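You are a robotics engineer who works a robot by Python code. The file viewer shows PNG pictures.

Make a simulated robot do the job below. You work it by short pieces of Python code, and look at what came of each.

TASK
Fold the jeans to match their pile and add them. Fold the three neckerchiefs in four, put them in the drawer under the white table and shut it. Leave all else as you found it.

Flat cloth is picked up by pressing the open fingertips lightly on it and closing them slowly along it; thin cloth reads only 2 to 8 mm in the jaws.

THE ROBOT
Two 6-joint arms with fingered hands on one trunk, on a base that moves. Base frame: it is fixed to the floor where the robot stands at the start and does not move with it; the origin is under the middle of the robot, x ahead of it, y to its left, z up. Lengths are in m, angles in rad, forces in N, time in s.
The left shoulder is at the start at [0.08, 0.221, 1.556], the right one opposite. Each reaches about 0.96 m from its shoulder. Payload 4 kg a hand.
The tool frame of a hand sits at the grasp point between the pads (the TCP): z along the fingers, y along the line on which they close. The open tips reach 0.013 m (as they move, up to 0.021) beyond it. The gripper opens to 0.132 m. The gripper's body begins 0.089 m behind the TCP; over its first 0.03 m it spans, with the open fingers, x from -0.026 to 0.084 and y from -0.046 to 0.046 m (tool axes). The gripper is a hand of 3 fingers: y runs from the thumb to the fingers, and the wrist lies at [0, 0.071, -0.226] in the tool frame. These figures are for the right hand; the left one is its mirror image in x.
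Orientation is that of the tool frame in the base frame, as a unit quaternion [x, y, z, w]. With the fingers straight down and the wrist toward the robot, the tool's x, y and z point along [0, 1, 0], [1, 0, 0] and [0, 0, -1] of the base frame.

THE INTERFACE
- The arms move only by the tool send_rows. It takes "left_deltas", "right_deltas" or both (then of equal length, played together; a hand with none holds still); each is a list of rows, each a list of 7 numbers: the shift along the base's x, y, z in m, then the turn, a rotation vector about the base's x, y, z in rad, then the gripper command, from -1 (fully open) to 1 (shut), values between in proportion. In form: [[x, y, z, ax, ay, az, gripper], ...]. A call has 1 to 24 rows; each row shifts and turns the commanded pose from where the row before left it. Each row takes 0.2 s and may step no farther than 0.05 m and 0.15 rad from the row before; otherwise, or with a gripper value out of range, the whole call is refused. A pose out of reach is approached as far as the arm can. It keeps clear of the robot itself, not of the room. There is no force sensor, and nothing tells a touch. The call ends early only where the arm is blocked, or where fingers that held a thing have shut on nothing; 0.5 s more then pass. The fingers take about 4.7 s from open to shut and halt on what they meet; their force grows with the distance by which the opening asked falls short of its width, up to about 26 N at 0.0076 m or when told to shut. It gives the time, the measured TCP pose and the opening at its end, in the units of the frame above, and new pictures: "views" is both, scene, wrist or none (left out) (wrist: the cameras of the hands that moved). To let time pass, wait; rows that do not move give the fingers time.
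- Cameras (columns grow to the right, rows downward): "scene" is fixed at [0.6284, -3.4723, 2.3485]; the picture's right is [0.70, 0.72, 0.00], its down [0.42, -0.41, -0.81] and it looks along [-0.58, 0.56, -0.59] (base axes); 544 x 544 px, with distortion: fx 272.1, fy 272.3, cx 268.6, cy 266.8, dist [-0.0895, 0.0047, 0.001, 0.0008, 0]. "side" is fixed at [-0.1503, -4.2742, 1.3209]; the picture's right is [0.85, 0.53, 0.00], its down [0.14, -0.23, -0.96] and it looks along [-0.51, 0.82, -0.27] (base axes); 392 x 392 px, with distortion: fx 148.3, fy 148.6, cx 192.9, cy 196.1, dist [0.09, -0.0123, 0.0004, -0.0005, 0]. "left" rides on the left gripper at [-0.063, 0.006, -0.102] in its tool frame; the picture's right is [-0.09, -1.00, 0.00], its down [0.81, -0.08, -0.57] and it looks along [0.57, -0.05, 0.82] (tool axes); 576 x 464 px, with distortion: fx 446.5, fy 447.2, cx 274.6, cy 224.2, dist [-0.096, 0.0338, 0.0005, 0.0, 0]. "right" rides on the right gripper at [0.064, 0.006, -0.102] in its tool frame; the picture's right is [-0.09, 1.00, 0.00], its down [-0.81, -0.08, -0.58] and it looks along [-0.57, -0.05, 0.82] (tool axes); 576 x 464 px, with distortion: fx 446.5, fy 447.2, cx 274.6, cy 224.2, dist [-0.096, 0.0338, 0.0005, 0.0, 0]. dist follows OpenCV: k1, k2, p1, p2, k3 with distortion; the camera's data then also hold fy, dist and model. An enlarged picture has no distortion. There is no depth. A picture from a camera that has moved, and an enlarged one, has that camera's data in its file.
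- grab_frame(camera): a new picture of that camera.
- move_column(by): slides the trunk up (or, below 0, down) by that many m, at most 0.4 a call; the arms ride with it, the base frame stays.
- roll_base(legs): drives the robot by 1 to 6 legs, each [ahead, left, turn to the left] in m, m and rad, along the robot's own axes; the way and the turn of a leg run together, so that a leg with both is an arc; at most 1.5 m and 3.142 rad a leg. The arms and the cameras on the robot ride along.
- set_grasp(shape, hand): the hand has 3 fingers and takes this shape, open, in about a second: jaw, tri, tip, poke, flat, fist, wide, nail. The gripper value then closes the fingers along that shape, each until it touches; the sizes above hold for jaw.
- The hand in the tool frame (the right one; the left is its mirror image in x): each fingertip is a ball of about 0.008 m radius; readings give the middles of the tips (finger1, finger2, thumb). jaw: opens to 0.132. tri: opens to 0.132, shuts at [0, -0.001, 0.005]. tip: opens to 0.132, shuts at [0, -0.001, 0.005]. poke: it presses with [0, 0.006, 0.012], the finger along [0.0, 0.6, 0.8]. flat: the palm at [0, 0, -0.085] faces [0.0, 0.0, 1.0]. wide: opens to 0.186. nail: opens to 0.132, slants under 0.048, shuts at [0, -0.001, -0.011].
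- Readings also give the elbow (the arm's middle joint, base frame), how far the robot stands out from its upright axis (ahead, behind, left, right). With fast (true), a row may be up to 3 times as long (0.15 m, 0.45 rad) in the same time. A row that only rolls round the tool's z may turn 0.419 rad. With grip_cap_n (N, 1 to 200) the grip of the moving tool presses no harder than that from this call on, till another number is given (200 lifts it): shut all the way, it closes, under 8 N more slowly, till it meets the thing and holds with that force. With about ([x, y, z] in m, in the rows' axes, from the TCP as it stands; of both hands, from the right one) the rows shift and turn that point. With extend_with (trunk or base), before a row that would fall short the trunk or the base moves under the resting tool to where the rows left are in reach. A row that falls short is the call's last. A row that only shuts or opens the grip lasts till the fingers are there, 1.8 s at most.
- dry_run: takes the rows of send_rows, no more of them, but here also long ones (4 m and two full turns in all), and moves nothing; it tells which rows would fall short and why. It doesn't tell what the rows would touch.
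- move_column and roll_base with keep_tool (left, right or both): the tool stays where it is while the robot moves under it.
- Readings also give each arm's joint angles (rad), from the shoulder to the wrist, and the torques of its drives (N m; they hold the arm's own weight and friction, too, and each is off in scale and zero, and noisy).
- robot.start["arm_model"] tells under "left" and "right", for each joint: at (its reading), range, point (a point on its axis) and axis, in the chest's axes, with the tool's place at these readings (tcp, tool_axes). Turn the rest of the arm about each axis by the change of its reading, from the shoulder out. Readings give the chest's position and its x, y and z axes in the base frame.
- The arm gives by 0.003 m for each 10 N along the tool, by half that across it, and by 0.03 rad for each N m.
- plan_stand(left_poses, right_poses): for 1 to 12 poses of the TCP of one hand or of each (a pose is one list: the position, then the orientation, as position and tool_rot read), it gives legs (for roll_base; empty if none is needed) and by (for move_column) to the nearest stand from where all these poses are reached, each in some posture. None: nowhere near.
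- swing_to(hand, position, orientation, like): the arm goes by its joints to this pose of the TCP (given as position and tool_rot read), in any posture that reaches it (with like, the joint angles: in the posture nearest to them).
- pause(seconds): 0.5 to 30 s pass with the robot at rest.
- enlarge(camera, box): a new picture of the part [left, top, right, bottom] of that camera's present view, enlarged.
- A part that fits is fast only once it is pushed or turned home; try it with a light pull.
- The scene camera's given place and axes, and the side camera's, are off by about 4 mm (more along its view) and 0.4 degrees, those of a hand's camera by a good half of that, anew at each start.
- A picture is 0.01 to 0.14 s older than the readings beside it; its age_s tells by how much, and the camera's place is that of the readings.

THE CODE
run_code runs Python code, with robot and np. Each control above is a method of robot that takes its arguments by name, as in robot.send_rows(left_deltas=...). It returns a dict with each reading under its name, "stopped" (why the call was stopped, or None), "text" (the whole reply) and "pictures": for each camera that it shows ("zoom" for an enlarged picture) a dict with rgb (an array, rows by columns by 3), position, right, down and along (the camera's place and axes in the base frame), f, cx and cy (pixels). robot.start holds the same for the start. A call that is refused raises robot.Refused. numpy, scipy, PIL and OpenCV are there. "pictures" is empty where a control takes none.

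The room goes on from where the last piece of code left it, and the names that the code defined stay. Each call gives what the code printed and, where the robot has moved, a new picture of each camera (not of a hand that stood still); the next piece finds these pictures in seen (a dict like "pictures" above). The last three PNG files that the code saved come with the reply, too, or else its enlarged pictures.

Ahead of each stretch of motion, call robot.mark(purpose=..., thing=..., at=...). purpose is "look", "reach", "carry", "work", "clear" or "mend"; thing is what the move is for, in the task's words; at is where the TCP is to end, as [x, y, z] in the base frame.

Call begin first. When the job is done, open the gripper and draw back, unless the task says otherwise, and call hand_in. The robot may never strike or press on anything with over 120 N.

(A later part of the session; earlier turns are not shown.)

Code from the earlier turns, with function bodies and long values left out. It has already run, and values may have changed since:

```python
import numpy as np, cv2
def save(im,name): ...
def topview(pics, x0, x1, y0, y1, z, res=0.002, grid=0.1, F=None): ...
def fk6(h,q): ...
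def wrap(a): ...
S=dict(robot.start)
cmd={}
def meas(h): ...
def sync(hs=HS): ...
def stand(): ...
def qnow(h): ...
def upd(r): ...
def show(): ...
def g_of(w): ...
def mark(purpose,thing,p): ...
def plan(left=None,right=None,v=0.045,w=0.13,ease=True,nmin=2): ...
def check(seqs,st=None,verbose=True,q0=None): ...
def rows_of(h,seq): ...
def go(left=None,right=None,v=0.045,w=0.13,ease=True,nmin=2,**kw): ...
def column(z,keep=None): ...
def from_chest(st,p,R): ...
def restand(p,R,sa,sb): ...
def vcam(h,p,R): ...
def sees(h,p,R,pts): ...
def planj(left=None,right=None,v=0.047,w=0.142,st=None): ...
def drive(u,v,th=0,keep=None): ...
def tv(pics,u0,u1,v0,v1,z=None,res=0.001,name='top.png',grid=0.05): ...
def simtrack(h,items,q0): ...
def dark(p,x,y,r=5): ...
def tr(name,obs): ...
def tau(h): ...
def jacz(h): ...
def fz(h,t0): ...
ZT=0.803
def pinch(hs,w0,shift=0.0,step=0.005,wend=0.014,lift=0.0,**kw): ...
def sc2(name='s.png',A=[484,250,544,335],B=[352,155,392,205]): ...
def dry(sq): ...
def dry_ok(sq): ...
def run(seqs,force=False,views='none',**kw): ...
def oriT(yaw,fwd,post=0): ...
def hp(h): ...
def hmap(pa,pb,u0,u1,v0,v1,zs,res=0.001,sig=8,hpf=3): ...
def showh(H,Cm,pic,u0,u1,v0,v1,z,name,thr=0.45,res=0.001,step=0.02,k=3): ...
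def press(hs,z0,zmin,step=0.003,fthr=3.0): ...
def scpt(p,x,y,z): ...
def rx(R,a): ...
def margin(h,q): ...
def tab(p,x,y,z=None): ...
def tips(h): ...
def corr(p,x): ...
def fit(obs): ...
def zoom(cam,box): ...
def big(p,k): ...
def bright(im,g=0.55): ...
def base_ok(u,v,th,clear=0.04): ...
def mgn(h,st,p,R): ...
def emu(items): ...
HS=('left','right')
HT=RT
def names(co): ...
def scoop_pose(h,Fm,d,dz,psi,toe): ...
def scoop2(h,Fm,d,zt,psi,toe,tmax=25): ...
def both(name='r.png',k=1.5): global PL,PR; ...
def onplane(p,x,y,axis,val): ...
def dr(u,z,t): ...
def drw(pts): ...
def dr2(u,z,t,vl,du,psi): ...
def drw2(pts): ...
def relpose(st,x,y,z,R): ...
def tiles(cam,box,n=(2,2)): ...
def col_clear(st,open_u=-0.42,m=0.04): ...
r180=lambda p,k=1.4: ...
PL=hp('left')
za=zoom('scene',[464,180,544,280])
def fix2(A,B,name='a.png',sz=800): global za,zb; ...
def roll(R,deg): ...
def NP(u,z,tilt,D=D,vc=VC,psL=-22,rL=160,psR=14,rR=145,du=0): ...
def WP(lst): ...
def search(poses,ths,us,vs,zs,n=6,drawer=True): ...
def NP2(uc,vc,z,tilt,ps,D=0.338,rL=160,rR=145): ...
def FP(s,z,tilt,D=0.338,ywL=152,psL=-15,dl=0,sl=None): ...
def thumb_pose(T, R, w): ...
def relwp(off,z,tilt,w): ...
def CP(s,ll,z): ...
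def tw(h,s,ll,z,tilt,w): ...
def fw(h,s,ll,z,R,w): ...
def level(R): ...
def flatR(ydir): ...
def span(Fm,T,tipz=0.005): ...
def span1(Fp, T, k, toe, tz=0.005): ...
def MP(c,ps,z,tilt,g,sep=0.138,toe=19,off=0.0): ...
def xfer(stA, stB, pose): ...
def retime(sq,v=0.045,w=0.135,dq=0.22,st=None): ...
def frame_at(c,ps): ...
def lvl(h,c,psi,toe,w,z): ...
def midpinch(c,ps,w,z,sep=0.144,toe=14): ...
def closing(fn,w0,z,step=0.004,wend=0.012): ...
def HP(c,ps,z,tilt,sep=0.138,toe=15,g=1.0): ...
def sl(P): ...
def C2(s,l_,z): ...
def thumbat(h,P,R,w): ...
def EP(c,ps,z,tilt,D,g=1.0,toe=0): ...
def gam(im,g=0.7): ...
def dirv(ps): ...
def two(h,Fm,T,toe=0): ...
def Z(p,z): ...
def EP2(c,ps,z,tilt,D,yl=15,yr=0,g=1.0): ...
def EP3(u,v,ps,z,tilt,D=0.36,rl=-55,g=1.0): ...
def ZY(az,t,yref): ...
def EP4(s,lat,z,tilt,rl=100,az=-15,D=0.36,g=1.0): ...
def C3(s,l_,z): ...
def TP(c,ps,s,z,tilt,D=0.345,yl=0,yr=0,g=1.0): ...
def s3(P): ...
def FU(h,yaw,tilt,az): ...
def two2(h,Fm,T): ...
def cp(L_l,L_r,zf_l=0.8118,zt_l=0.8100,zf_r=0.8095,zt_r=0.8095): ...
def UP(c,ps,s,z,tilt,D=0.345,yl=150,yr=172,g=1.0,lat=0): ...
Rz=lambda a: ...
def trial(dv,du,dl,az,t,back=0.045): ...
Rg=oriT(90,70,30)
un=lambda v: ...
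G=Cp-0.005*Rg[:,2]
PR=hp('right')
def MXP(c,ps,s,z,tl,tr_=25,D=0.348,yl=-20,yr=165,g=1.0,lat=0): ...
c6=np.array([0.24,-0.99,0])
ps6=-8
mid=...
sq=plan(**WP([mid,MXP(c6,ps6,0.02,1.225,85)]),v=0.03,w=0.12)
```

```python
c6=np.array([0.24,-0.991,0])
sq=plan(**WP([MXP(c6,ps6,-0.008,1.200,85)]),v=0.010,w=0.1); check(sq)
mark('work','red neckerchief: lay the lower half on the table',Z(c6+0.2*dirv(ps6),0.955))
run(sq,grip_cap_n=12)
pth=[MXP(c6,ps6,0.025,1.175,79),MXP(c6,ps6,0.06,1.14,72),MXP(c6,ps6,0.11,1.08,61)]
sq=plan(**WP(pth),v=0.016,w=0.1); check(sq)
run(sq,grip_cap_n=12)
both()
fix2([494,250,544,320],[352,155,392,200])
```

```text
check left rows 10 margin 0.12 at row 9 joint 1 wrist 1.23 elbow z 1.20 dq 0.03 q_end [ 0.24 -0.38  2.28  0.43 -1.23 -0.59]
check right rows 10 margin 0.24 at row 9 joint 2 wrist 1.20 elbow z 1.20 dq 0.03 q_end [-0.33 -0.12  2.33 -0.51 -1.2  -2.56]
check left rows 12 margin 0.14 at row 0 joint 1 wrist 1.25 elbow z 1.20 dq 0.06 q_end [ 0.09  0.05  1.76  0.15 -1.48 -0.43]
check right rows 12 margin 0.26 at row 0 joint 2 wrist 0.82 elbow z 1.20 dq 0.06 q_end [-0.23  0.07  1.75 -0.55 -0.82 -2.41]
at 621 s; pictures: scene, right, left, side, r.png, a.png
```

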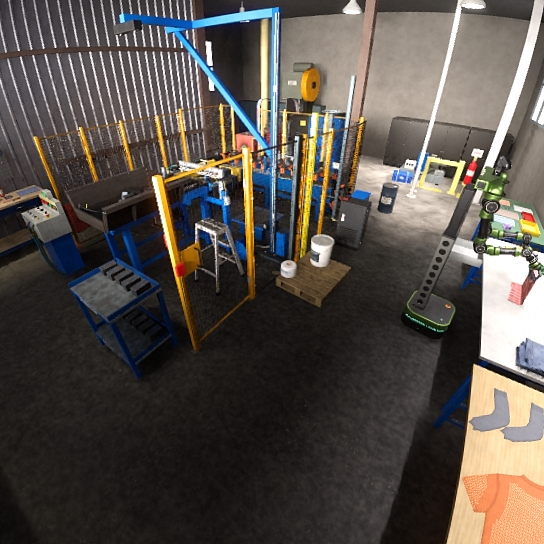

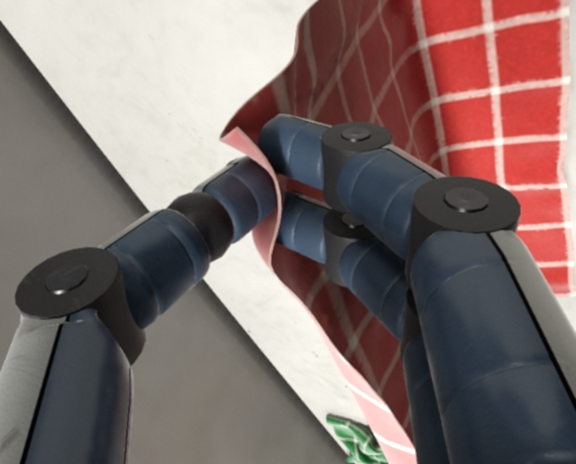

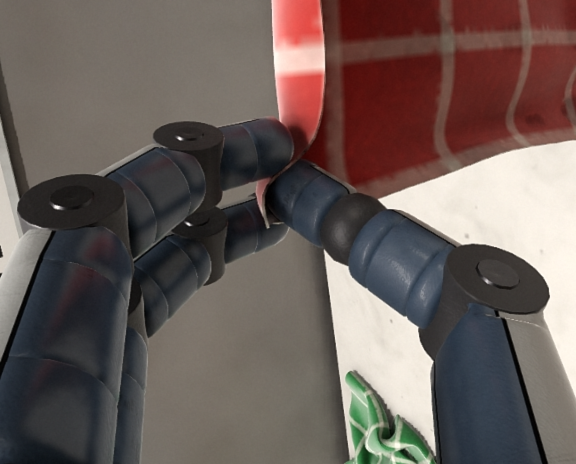

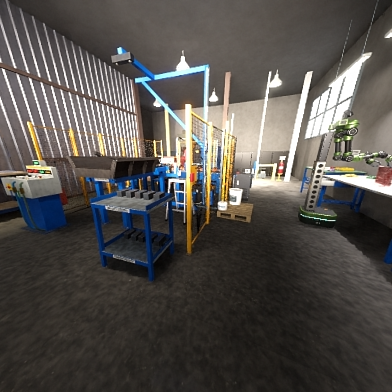

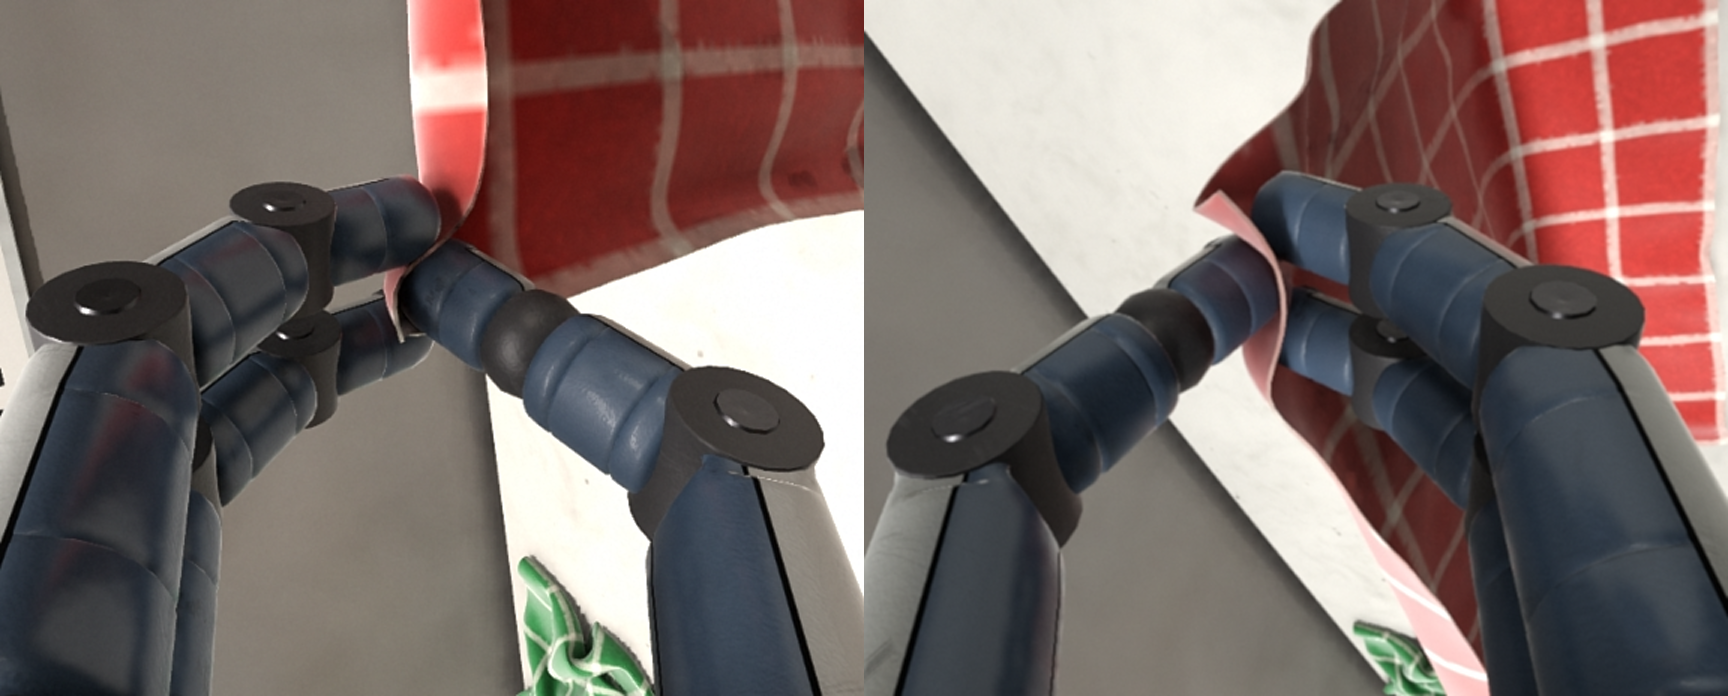

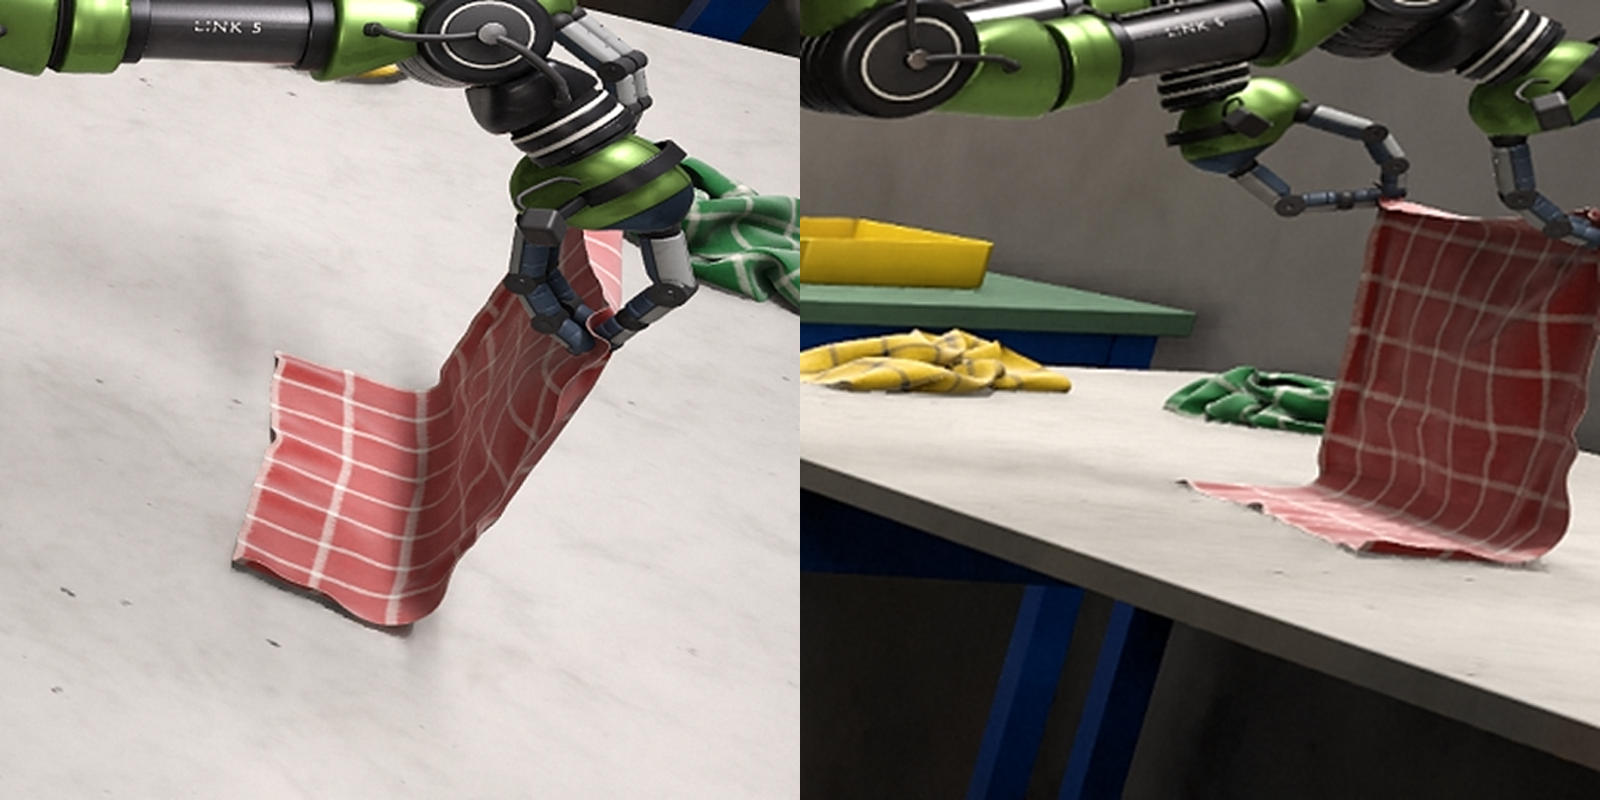

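```python
pth=[MXP(c6,ps6,0.16,1.02,51),MXP(c6,ps6,0.205,0.968,42)]
sq=plan(**WP(pth),v=0.018,w=0.1); check(sq)
run(sq,grip_cap_n=12)
both()
fix2([494,260,544,320],[352,160,392,200])
F6=frame_at(c6,ps6)
a=topview([za],-0.06,0.26,-0.24,0.24,ZT,0.0007,0.05,F6); b=topview([PL,PR],-0.06,0.26,-0.24,0.24,ZT,0.0007,0.05,F6)
save(np.hstack([a,b]),'t.png')
```

```text
check left rows 10 margin 0.52 at row 2 joint 4 wrist 1.38 elbow z 1.21 dq 0.14 q_end [ 0.02  0.52  0.89  0.01 -1.38 -0.38]
check right rows 10 margin 0.58 at row 0 joint 1 wrist 0.46 elbow z 1.21 dq 0.10 q_end [-0.19  0.36  1.03 -0.88 -0.46 -2.  ]
at 624 s; pictures: scene, right, left, side, r.png, a.png, t.png
```

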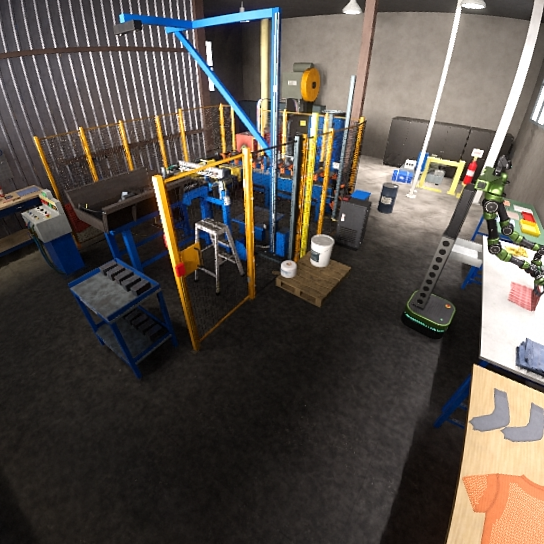

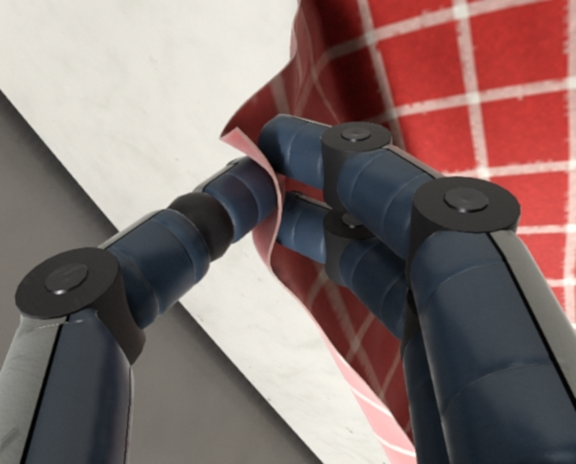

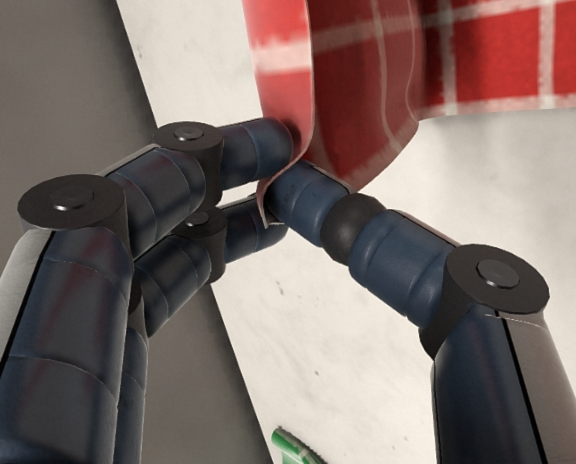

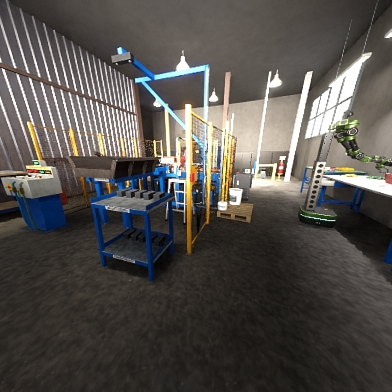

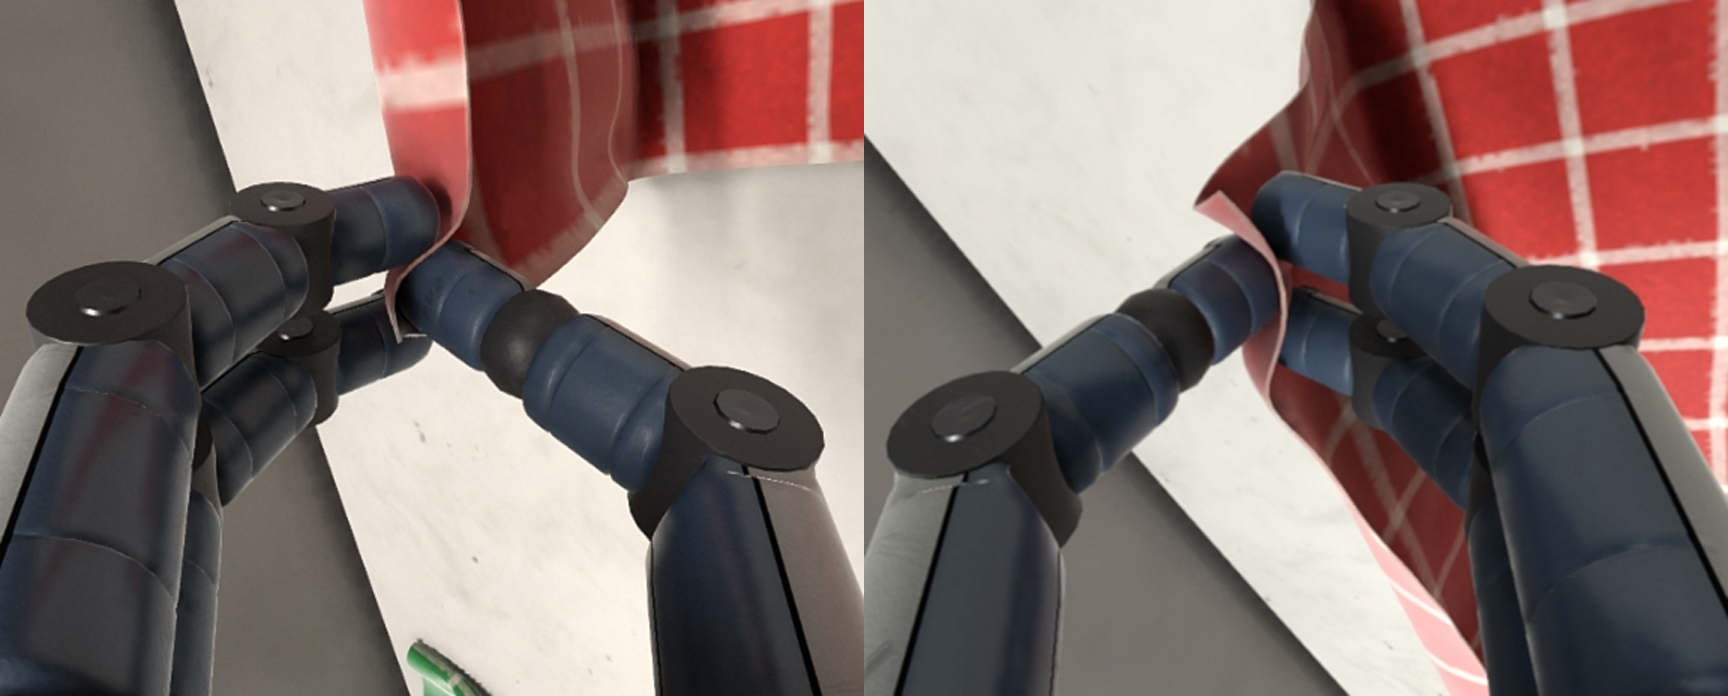

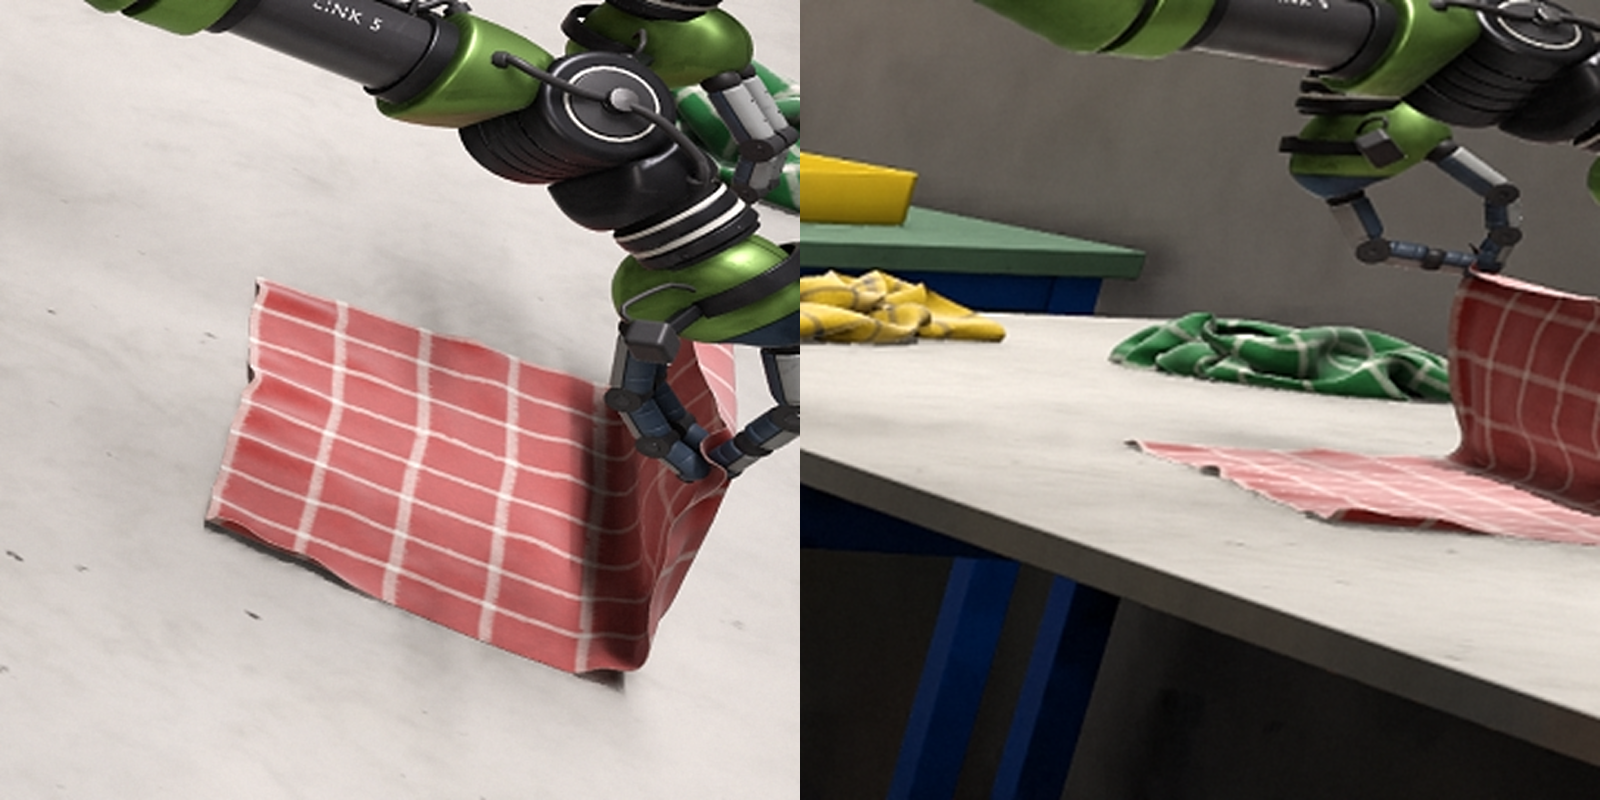

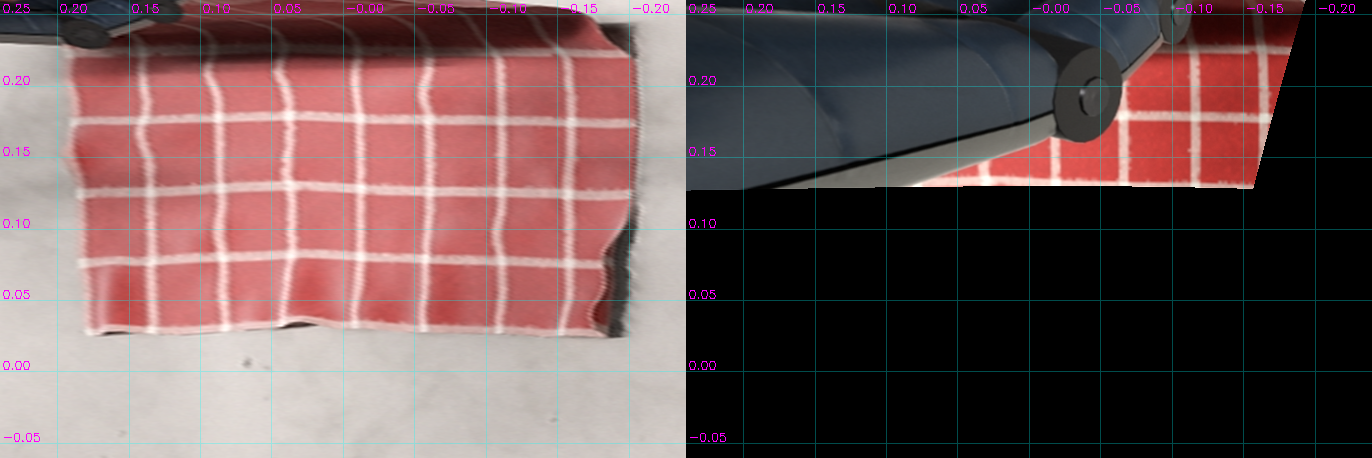

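```python
def MX2(s,z,tl,tr_,dsr=0.0,lat=-0.005,D=0.350,yl=-20,yr=165):
    m=MXP(c6,ps6,s,z,tl,tr_,D=D,lat=lat,yl=yl,yr=yr); m['right']=(m['right'][0]+dsr*dirv(ps6),)+m['right'][1:]; return m
pth=[MX2(0.175,0.966,42,22,lat=-0.002),MX2(0.125,0.932,36,18),MX2(0.088,0.885,28,14,0.003),MX2(0.072,0.850,22,12,0.005)]
sq=plan(**WP(pth),v=0.018,w=0.1); check(sq)
mark('work','red neckerchief: first fold',Z(c6+0.07*dirv(ps6),0.825))
run(sq,grip_cap_n=12)
both()
fix2([494,260,544,320],[352,160,392,200])
a=topview([za],-0.06,0.26,-0.24,0.24,ZT,0.0007,0.05,F6); b=topview([PL,PR],-0.06,0.26,-0.24,0.24,ZT,0.0007,0.05,F6)
save(np.hstack([a,b]),'t.png')
```

```text
check left rows 12 margin 0.36 at row 11 joint 2 wrist 1.41 elbow z 1.24 dq 0.11 q_end [-0.04  0.45  0.71 -0.1  -1.46 -0.29]
check right rows 12 margin 0.65 at row 11 joint 2 wrist 0.47 elbow z 1.22 dq 0.09 q_end [-0.21  0.19  1.   -0.8  -0.47 -2.05]
at 627 s; pictures: scene, right, left, side, r.png, a.png, t.png
```

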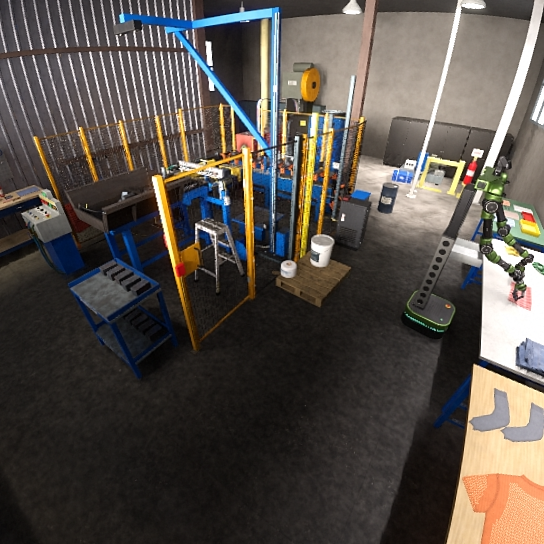

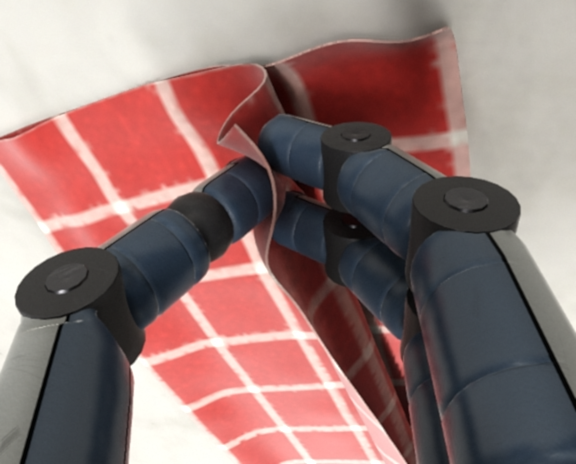

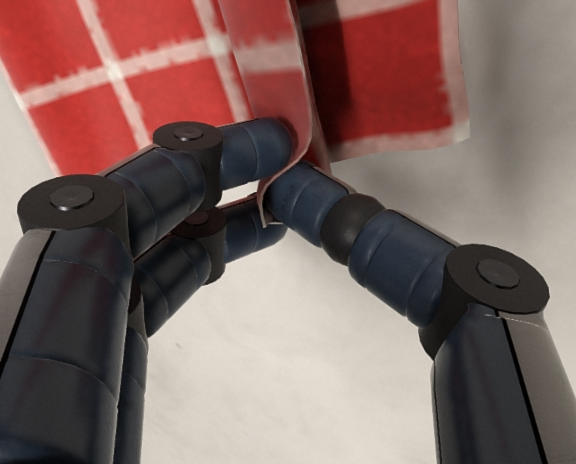

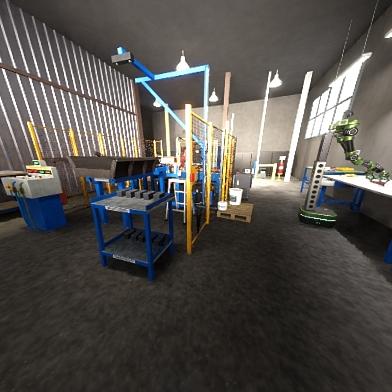

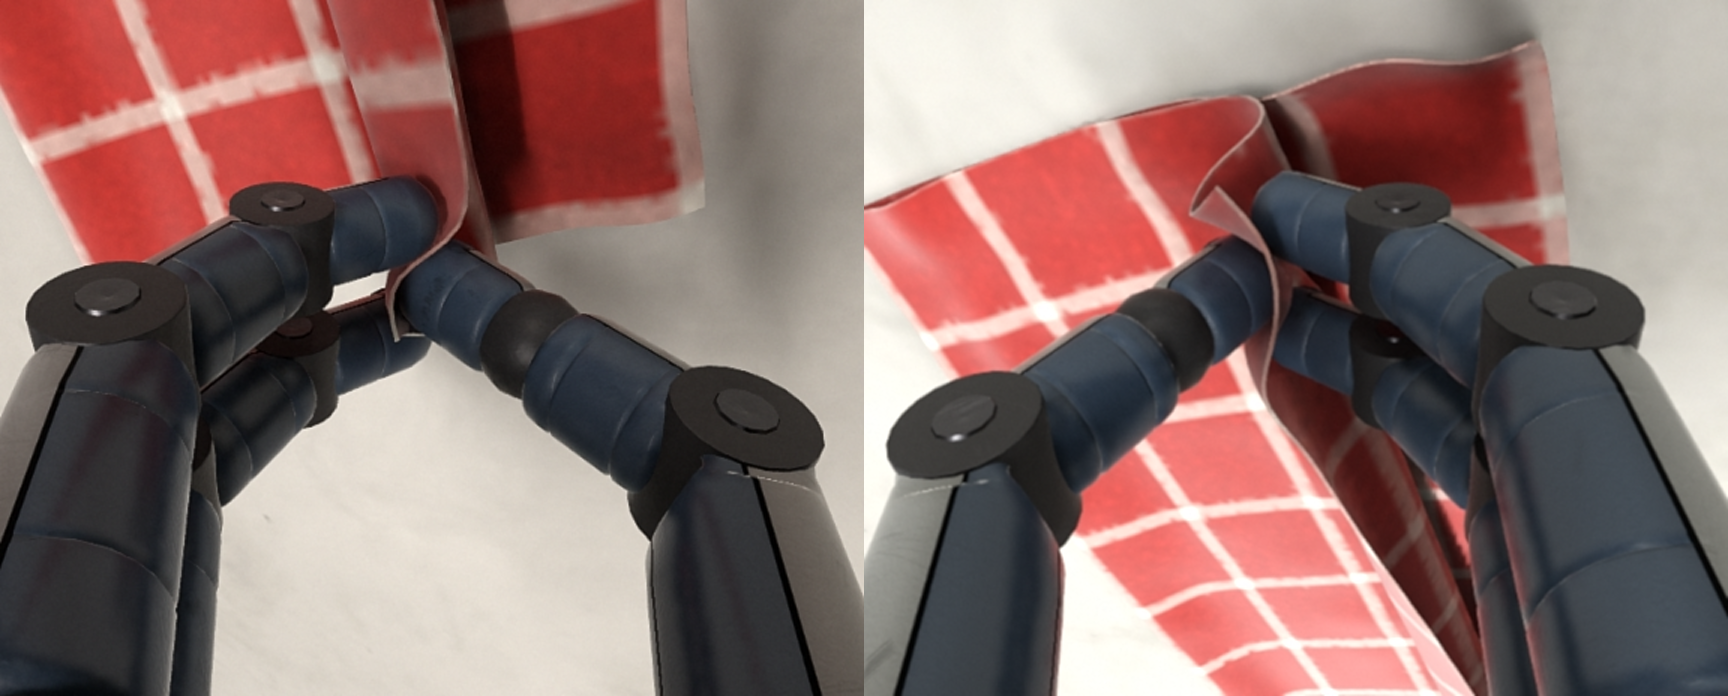

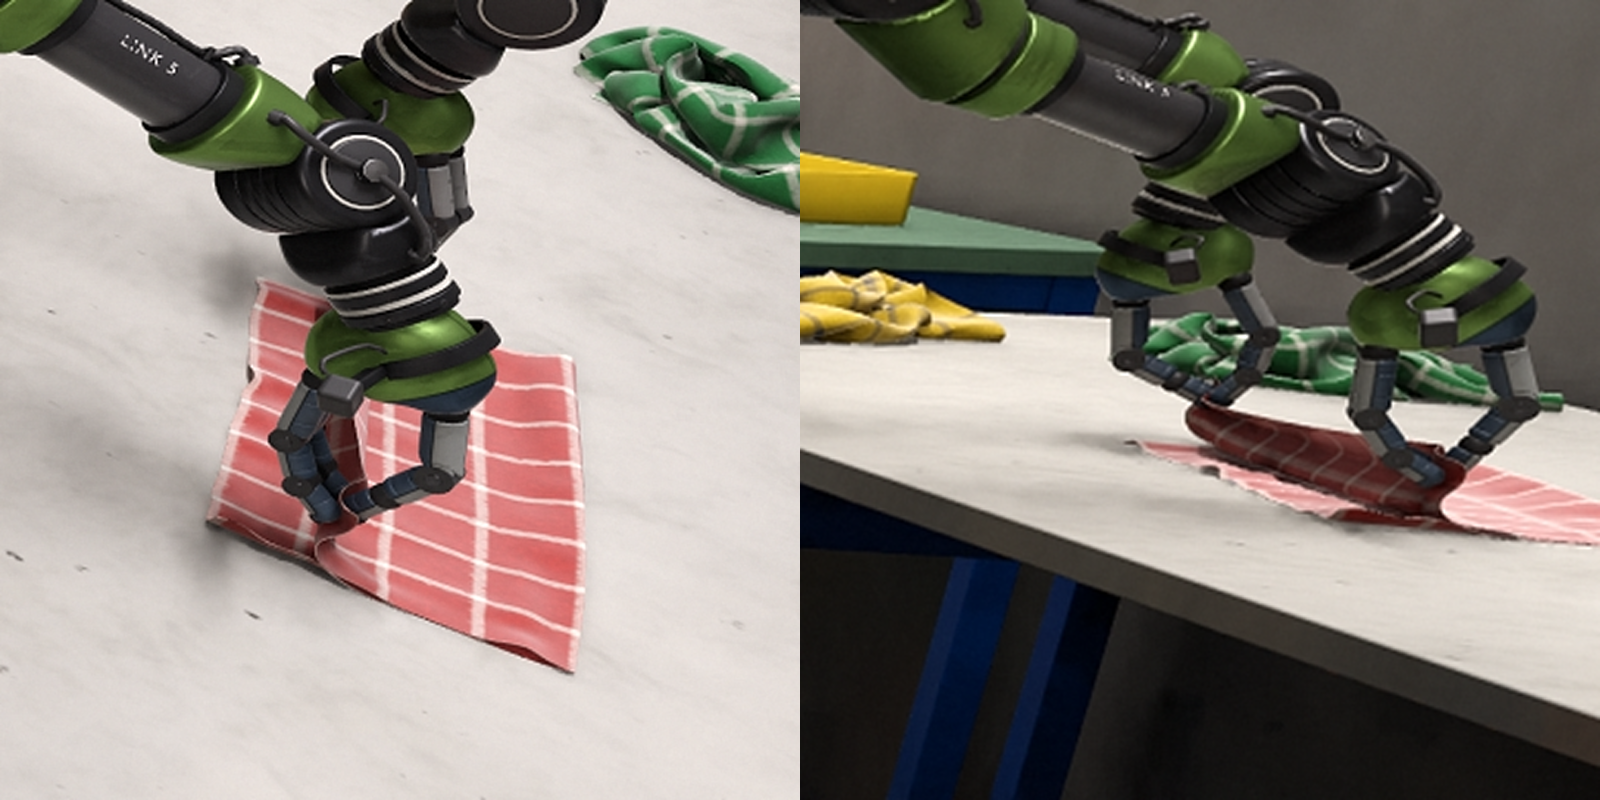

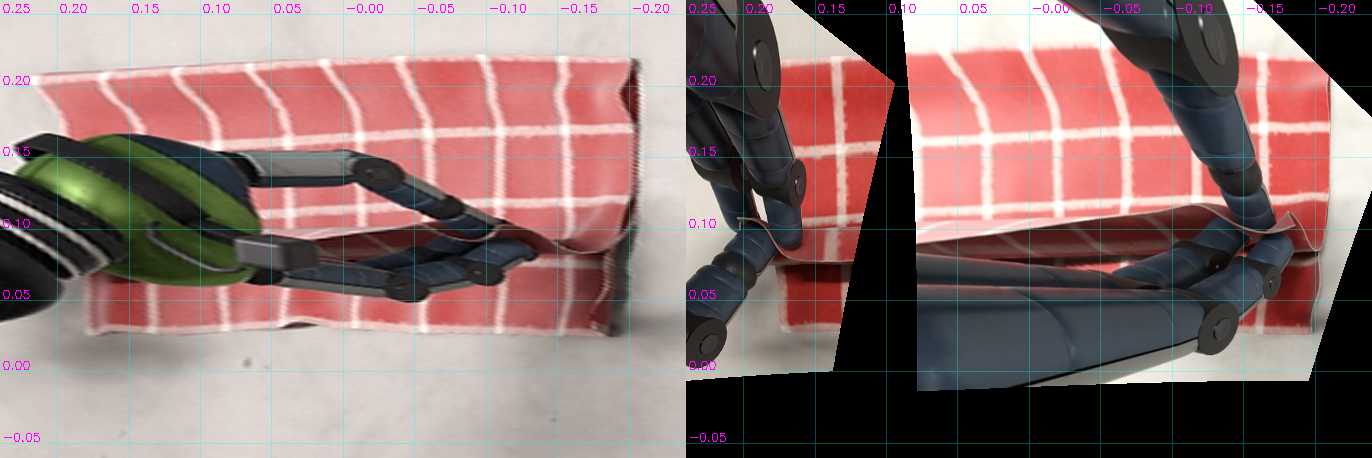

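```python
pth=[MX2(0.11,0.905,32,16),MX2(0.175,0.942,40,22),MX2(0.245,0.938,42,28)]
sq=plan(**WP(pth),v=0.025,w=0.1); check(sq)
mark('mend','red neckerchief: shift the first fold onto the middle',Z(c6+0.07*dirv(ps6),0.825))
run(sq,grip_cap_n=12)
pth=[MX2(0.19,0.915,36,22),MX2(0.135,0.885,30,17),MX2(0.095,0.858,24,14,0.003)]
sq=plan(**WP(pth),v=0.02,w=0.1); check(sq)
run(sq,grip_cap_n=12)
both()
fix2([494,260,544,320],[352,160,392,200])
a=topview([za],-0.06,0.26,-0.24,0.24,ZT,0.0007,0.05,F6); b=topview([PL,PR],-0.06,0.26,-0.24,0.24,ZT,0.0007,0.05,F6)
save(np.hstack([a,b]),'t.png')
```

```text
check left rows 10 margin -1.00 at row 9 joint 2 wrist 1.09 elbow z 1.24 dq 0.35 q_end [ 0.02  0.74  0.42  0.01 -1.12 -0.37]
check right rows 10 margin 0.23 at row 9 joint 2 wrist 0.34 elbow z 1.22 dq 0.30 q_end [-0.17  0.56  0.58 -1.58 -0.34 -1.27]
check left rows 10 margin -1.00 at row 9 joint 2 wrist 1.09 elbow z 1.24 dq 0.35 q_end [ 0.02  0.74  0.42  0.01 -1.12 -0.37]
check right rows 10 margin 0.23 at row 9 joint 2 wrist 0.34 elbow z 1.22 dq 0.30 q_end [-0.17  0.56  0.58 -1.58 -0.34 -1.27]
Traceback (most recent call last):
  File "code265", line 4, in <module>
    run(sq,grip_cap_n=12)
    ~~~^^^^^^^^^^^^^^^^^^
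  File "code30", line 10, in run
    check(seqs); raise RuntimeError('path outside limits')
                 ^^^^^^^^^^^^^^^^^^^^^^^^^^^^^^^^^^^^^^^^^
RuntimeError: path outside limits
at 627 s; pictures: none, as the robot has not moved
```

```python
print(stand())
for h in ('left','right'):
    print(h, meas(h))
fix2([494,260,544,320],[352,160,392,200])
both()
```

```text
(np.float64(-0.2801138093982862), np.float64(-0.9443677428758253), np.float64(-0.1402364627549462), 1.5781)
left (array([ 0.33817962, -0.83372   ,  0.8476    ]), array([[ 4.68250064e-01,  8.18718302e-01,  3.32328481e-01],
       [ 8.83595581e-01, -4.34231382e-01, -1.75219735e-01],
       [ 8.51851778e-04,  3.75690630e-01, -9.26744746e-01]]))
right (array([ 0.29350455, -1.18079419,  0.8491    ]), array([[-0.39108441, -0.89819211,  0.20075834],
       [-0.91875785,  0.39384903, -0.02769392],
       [-0.05419402, -0.19527896, -0.97924927]]))
at 627 s; pictures: a.png, r.png
```

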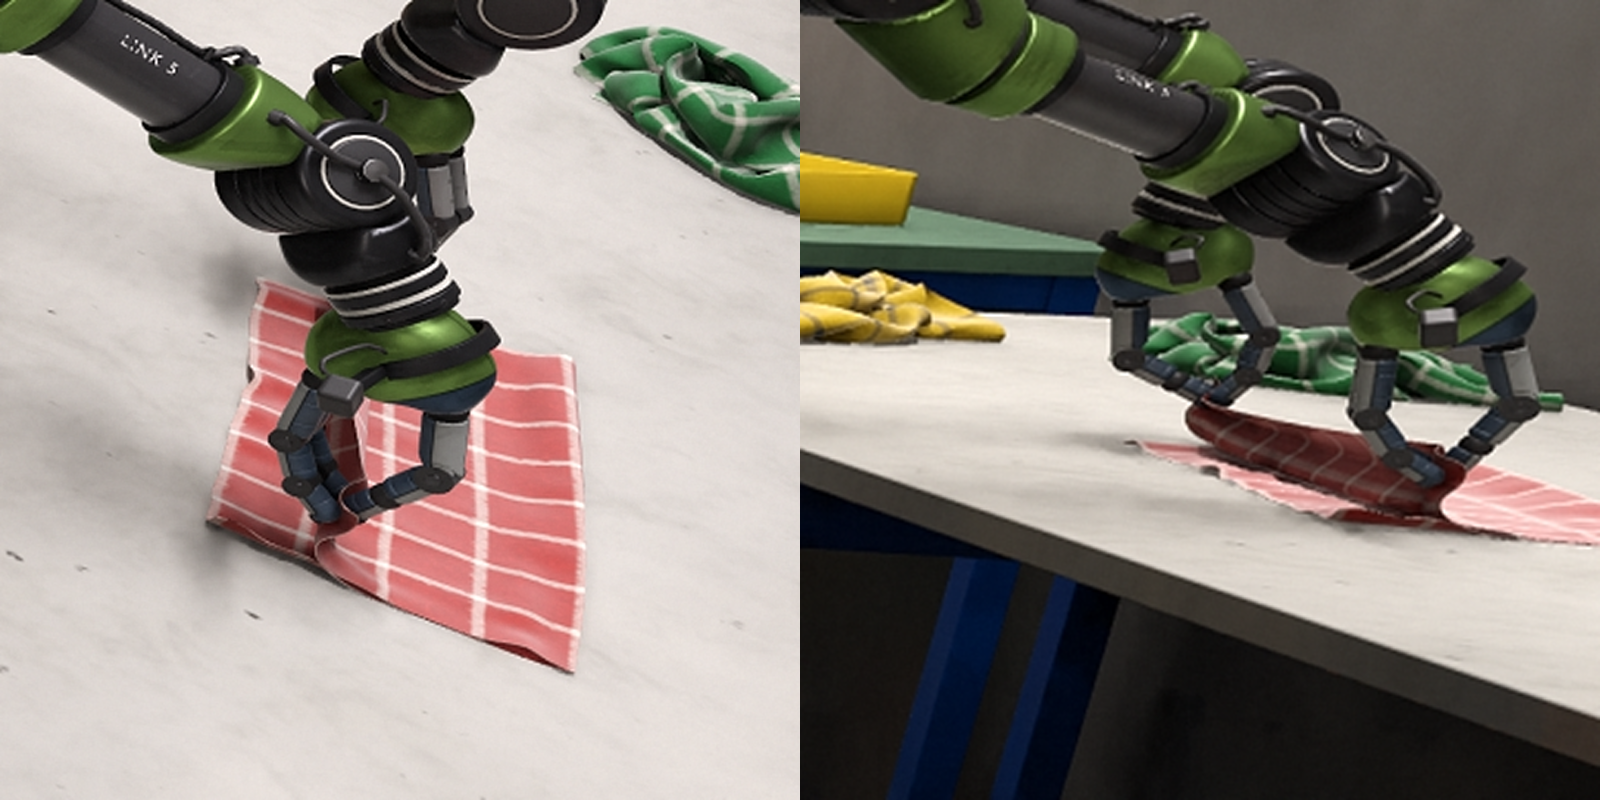

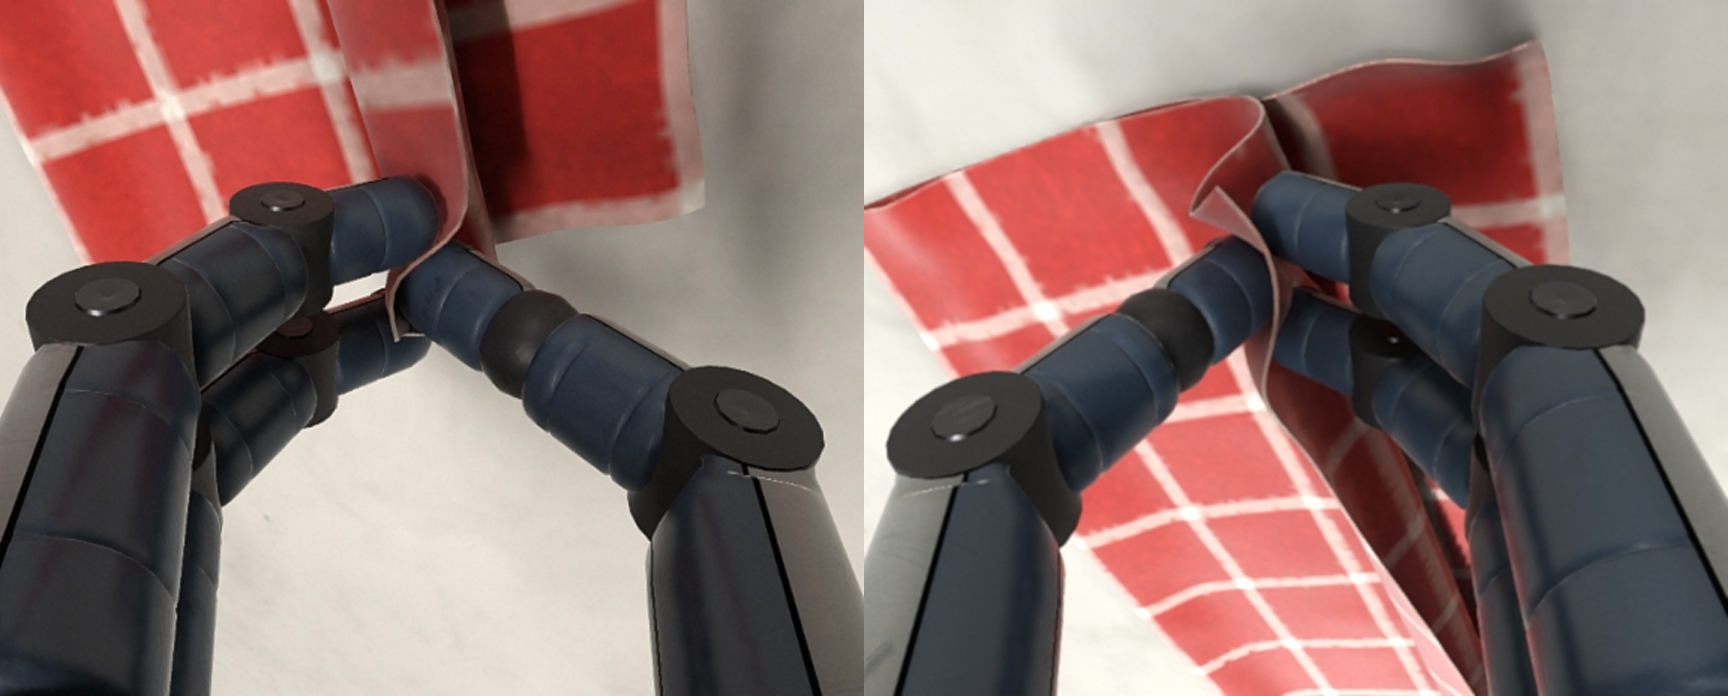

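```python
st=stand()
st2=(st[0]+0.06*np.cos(st[2]),st[1]+0.06*np.sin(st[2]),st[2],st[3])
for s,z in [(0.14,0.935),(0.212,0.985),(0.24,0.96),(0.25,0.95),(0.18,0.92),(0.12,0.868),(0.068,0.825)]:
    o=[]
    for tl in (14,22,30,40,50,60):
        m=MX2(s,z,tl,25,0.005)
        o.append((tl,round(mgn('left',st,*m['left'][:2])[0],2),round(mgn('left',st2,*m['left'][:2])[0],2)))
    o2=[]
    for tr_ in (5,12,20,30,40):
        m=MX2(s,z,30,tr_,0.005)
        o2.append((tr_,round(mgn('right',st,*m['right'][:2])[0],2),round(mgn('right',st2,*m['right'][:2])[0],2)))
    print(s,z,[tuple(float(x) for x in a) for a in o]); print('     R',[tuple(float(x) for x in a) for a in o2])
```

```text
0.14 0.935 [(14.0, -0.07, 0.15), (22.0, 0.37, 0.23), (30.0, 0.44, 0.34), (40.0, 0.57, 0.5), (50.0, 0.75, 0.57), (60.0, 0.68, 0.51)]
     R [(5.0, 0.53, 0.51), (12.0, 0.64, 0.62), (20.0, 0.73, 0.56), (30.0, 0.67, 0.5), (40.0, 0.64, 0.47)]
0.212 0.985 [(14.0, -9.0, 0.2), (22.0, -9.0, 0.22), (30.0, 0.29, 0.29), (40.0, 0.54, 0.43), (50.0, 0.67, 0.61), (60.0, 0.72, 0.68)]
     R [(5.0, 0.47, 0.44), (12.0, 0.58, 0.53), (20.0, 0.68, 0.68), (30.0, 0.71, 0.66), (40.0, 0.69, 0.61)]
0.24 0.96 [(14.0, -9.0, -9.0), (22.0, -9.0, 0.14), (30.0, -9.0, 0.44), (40.0, 0.07, 0.56), (50.0, 0.34, 0.73), (60.0, 0.43, 0.77)]
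     R [(5.0, -9.0, 0.51), (12.0, 0.21, 0.61), (20.0, 0.35, 0.73), (30.0, 0.41, 0.75), (40.0, 0.37, 0.71)]
0.25 0.95 [(14.0, -9.0, -9.0), (22.0, -9.0, -9.0), (30.0, -9.0, 0.28), (40.0, -9.0, 0.52), (50.0, 0.13, 0.64), (60.0, 0.26, 0.68)]
     R [(5.0, -9.0, 0.45), (12.0, -9.0, 0.56), (20.0, 0.16, 0.64), (30.0, 0.25, 0.66), (40.0, 0.18, 0.61)]
0.18 0.92 [(14.0, -9.0, 0.16), (22.0, -9.0, 0.37), (30.0, 0.13, 0.45), (40.0, 0.42, 0.6), (50.0, 0.54, 0.7), (60.0, 0.57, 0.63)]
     R [(5.0, 0.34, 0.55), (12.0, 0.46, 0.68), (20.0, 0.53, 0.69), (30.0, 0.55, 0.63), (40.0, 0.48, 0.6)]
0.12 0.868 [(14.0, -9.0, 0.35), (22.0, -0.14, 0.44), (30.0, 0.33, 0.54), (40.0, 0.5, 0.65), (50.0, 0.58, 0.58), (60.0, 0.57, 0.53)]
     R [(5.0, 0.44, 0.66), (12.0, 0.52, 0.63), (20.0, 0.55, 0.57), (30.0, 0.53, 0.53), (40.0, 0.41, 0.52)]
0.068 0.825 [(14.0, -9.0, 0.41), (22.0, 0.15, 0.52), (30.0, 0.39, 0.64), (40.0, 0.52, 0.56), (50.0, 0.56, 0.49), (60.0, 0.52, 0.46)]
     R [(5.0, 0.46, 0.6), (12.0, 0.51, 0.54), (20.0, 0.52, 0.5), (30.0, 0.46, 0.47), (40.0, 0.28, 0.49)]
at 627 s; pictures: none, as the robot has not moved
```

```python
path=[MX2(0.14,0.935,35,20,0.003),MX2(0.212,0.985,50,28,0.0),MX2(0.240,0.960,55,30,0.0)]
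sq=retime(plan(**WP(path),v=0.03,w=0.12),v=0.03)
check(sq)
mark('mend','red neckerchief',path[-1]['left'][0])
r=run(sq)
fix2([494,260,544,320],[352,160,392,200]); both()
```

```text
check left rows 10 margin 0.40 at row 9 joint 2 wrist 1.05 elbow z 1.25 dq 0.13 q_end [ 0.05  0.54  0.75  0.11 -1.05 -0.44]
check right rows 10 margin 0.45 at row 9 joint 2 wrist 0.36 elbow z 1.22 dq 0.21 q_end [-0.17  0.46  0.8  -1.34 -0.36 -1.52]
at 630 s; pictures: scene, right, left, side, a.png, r.png
```

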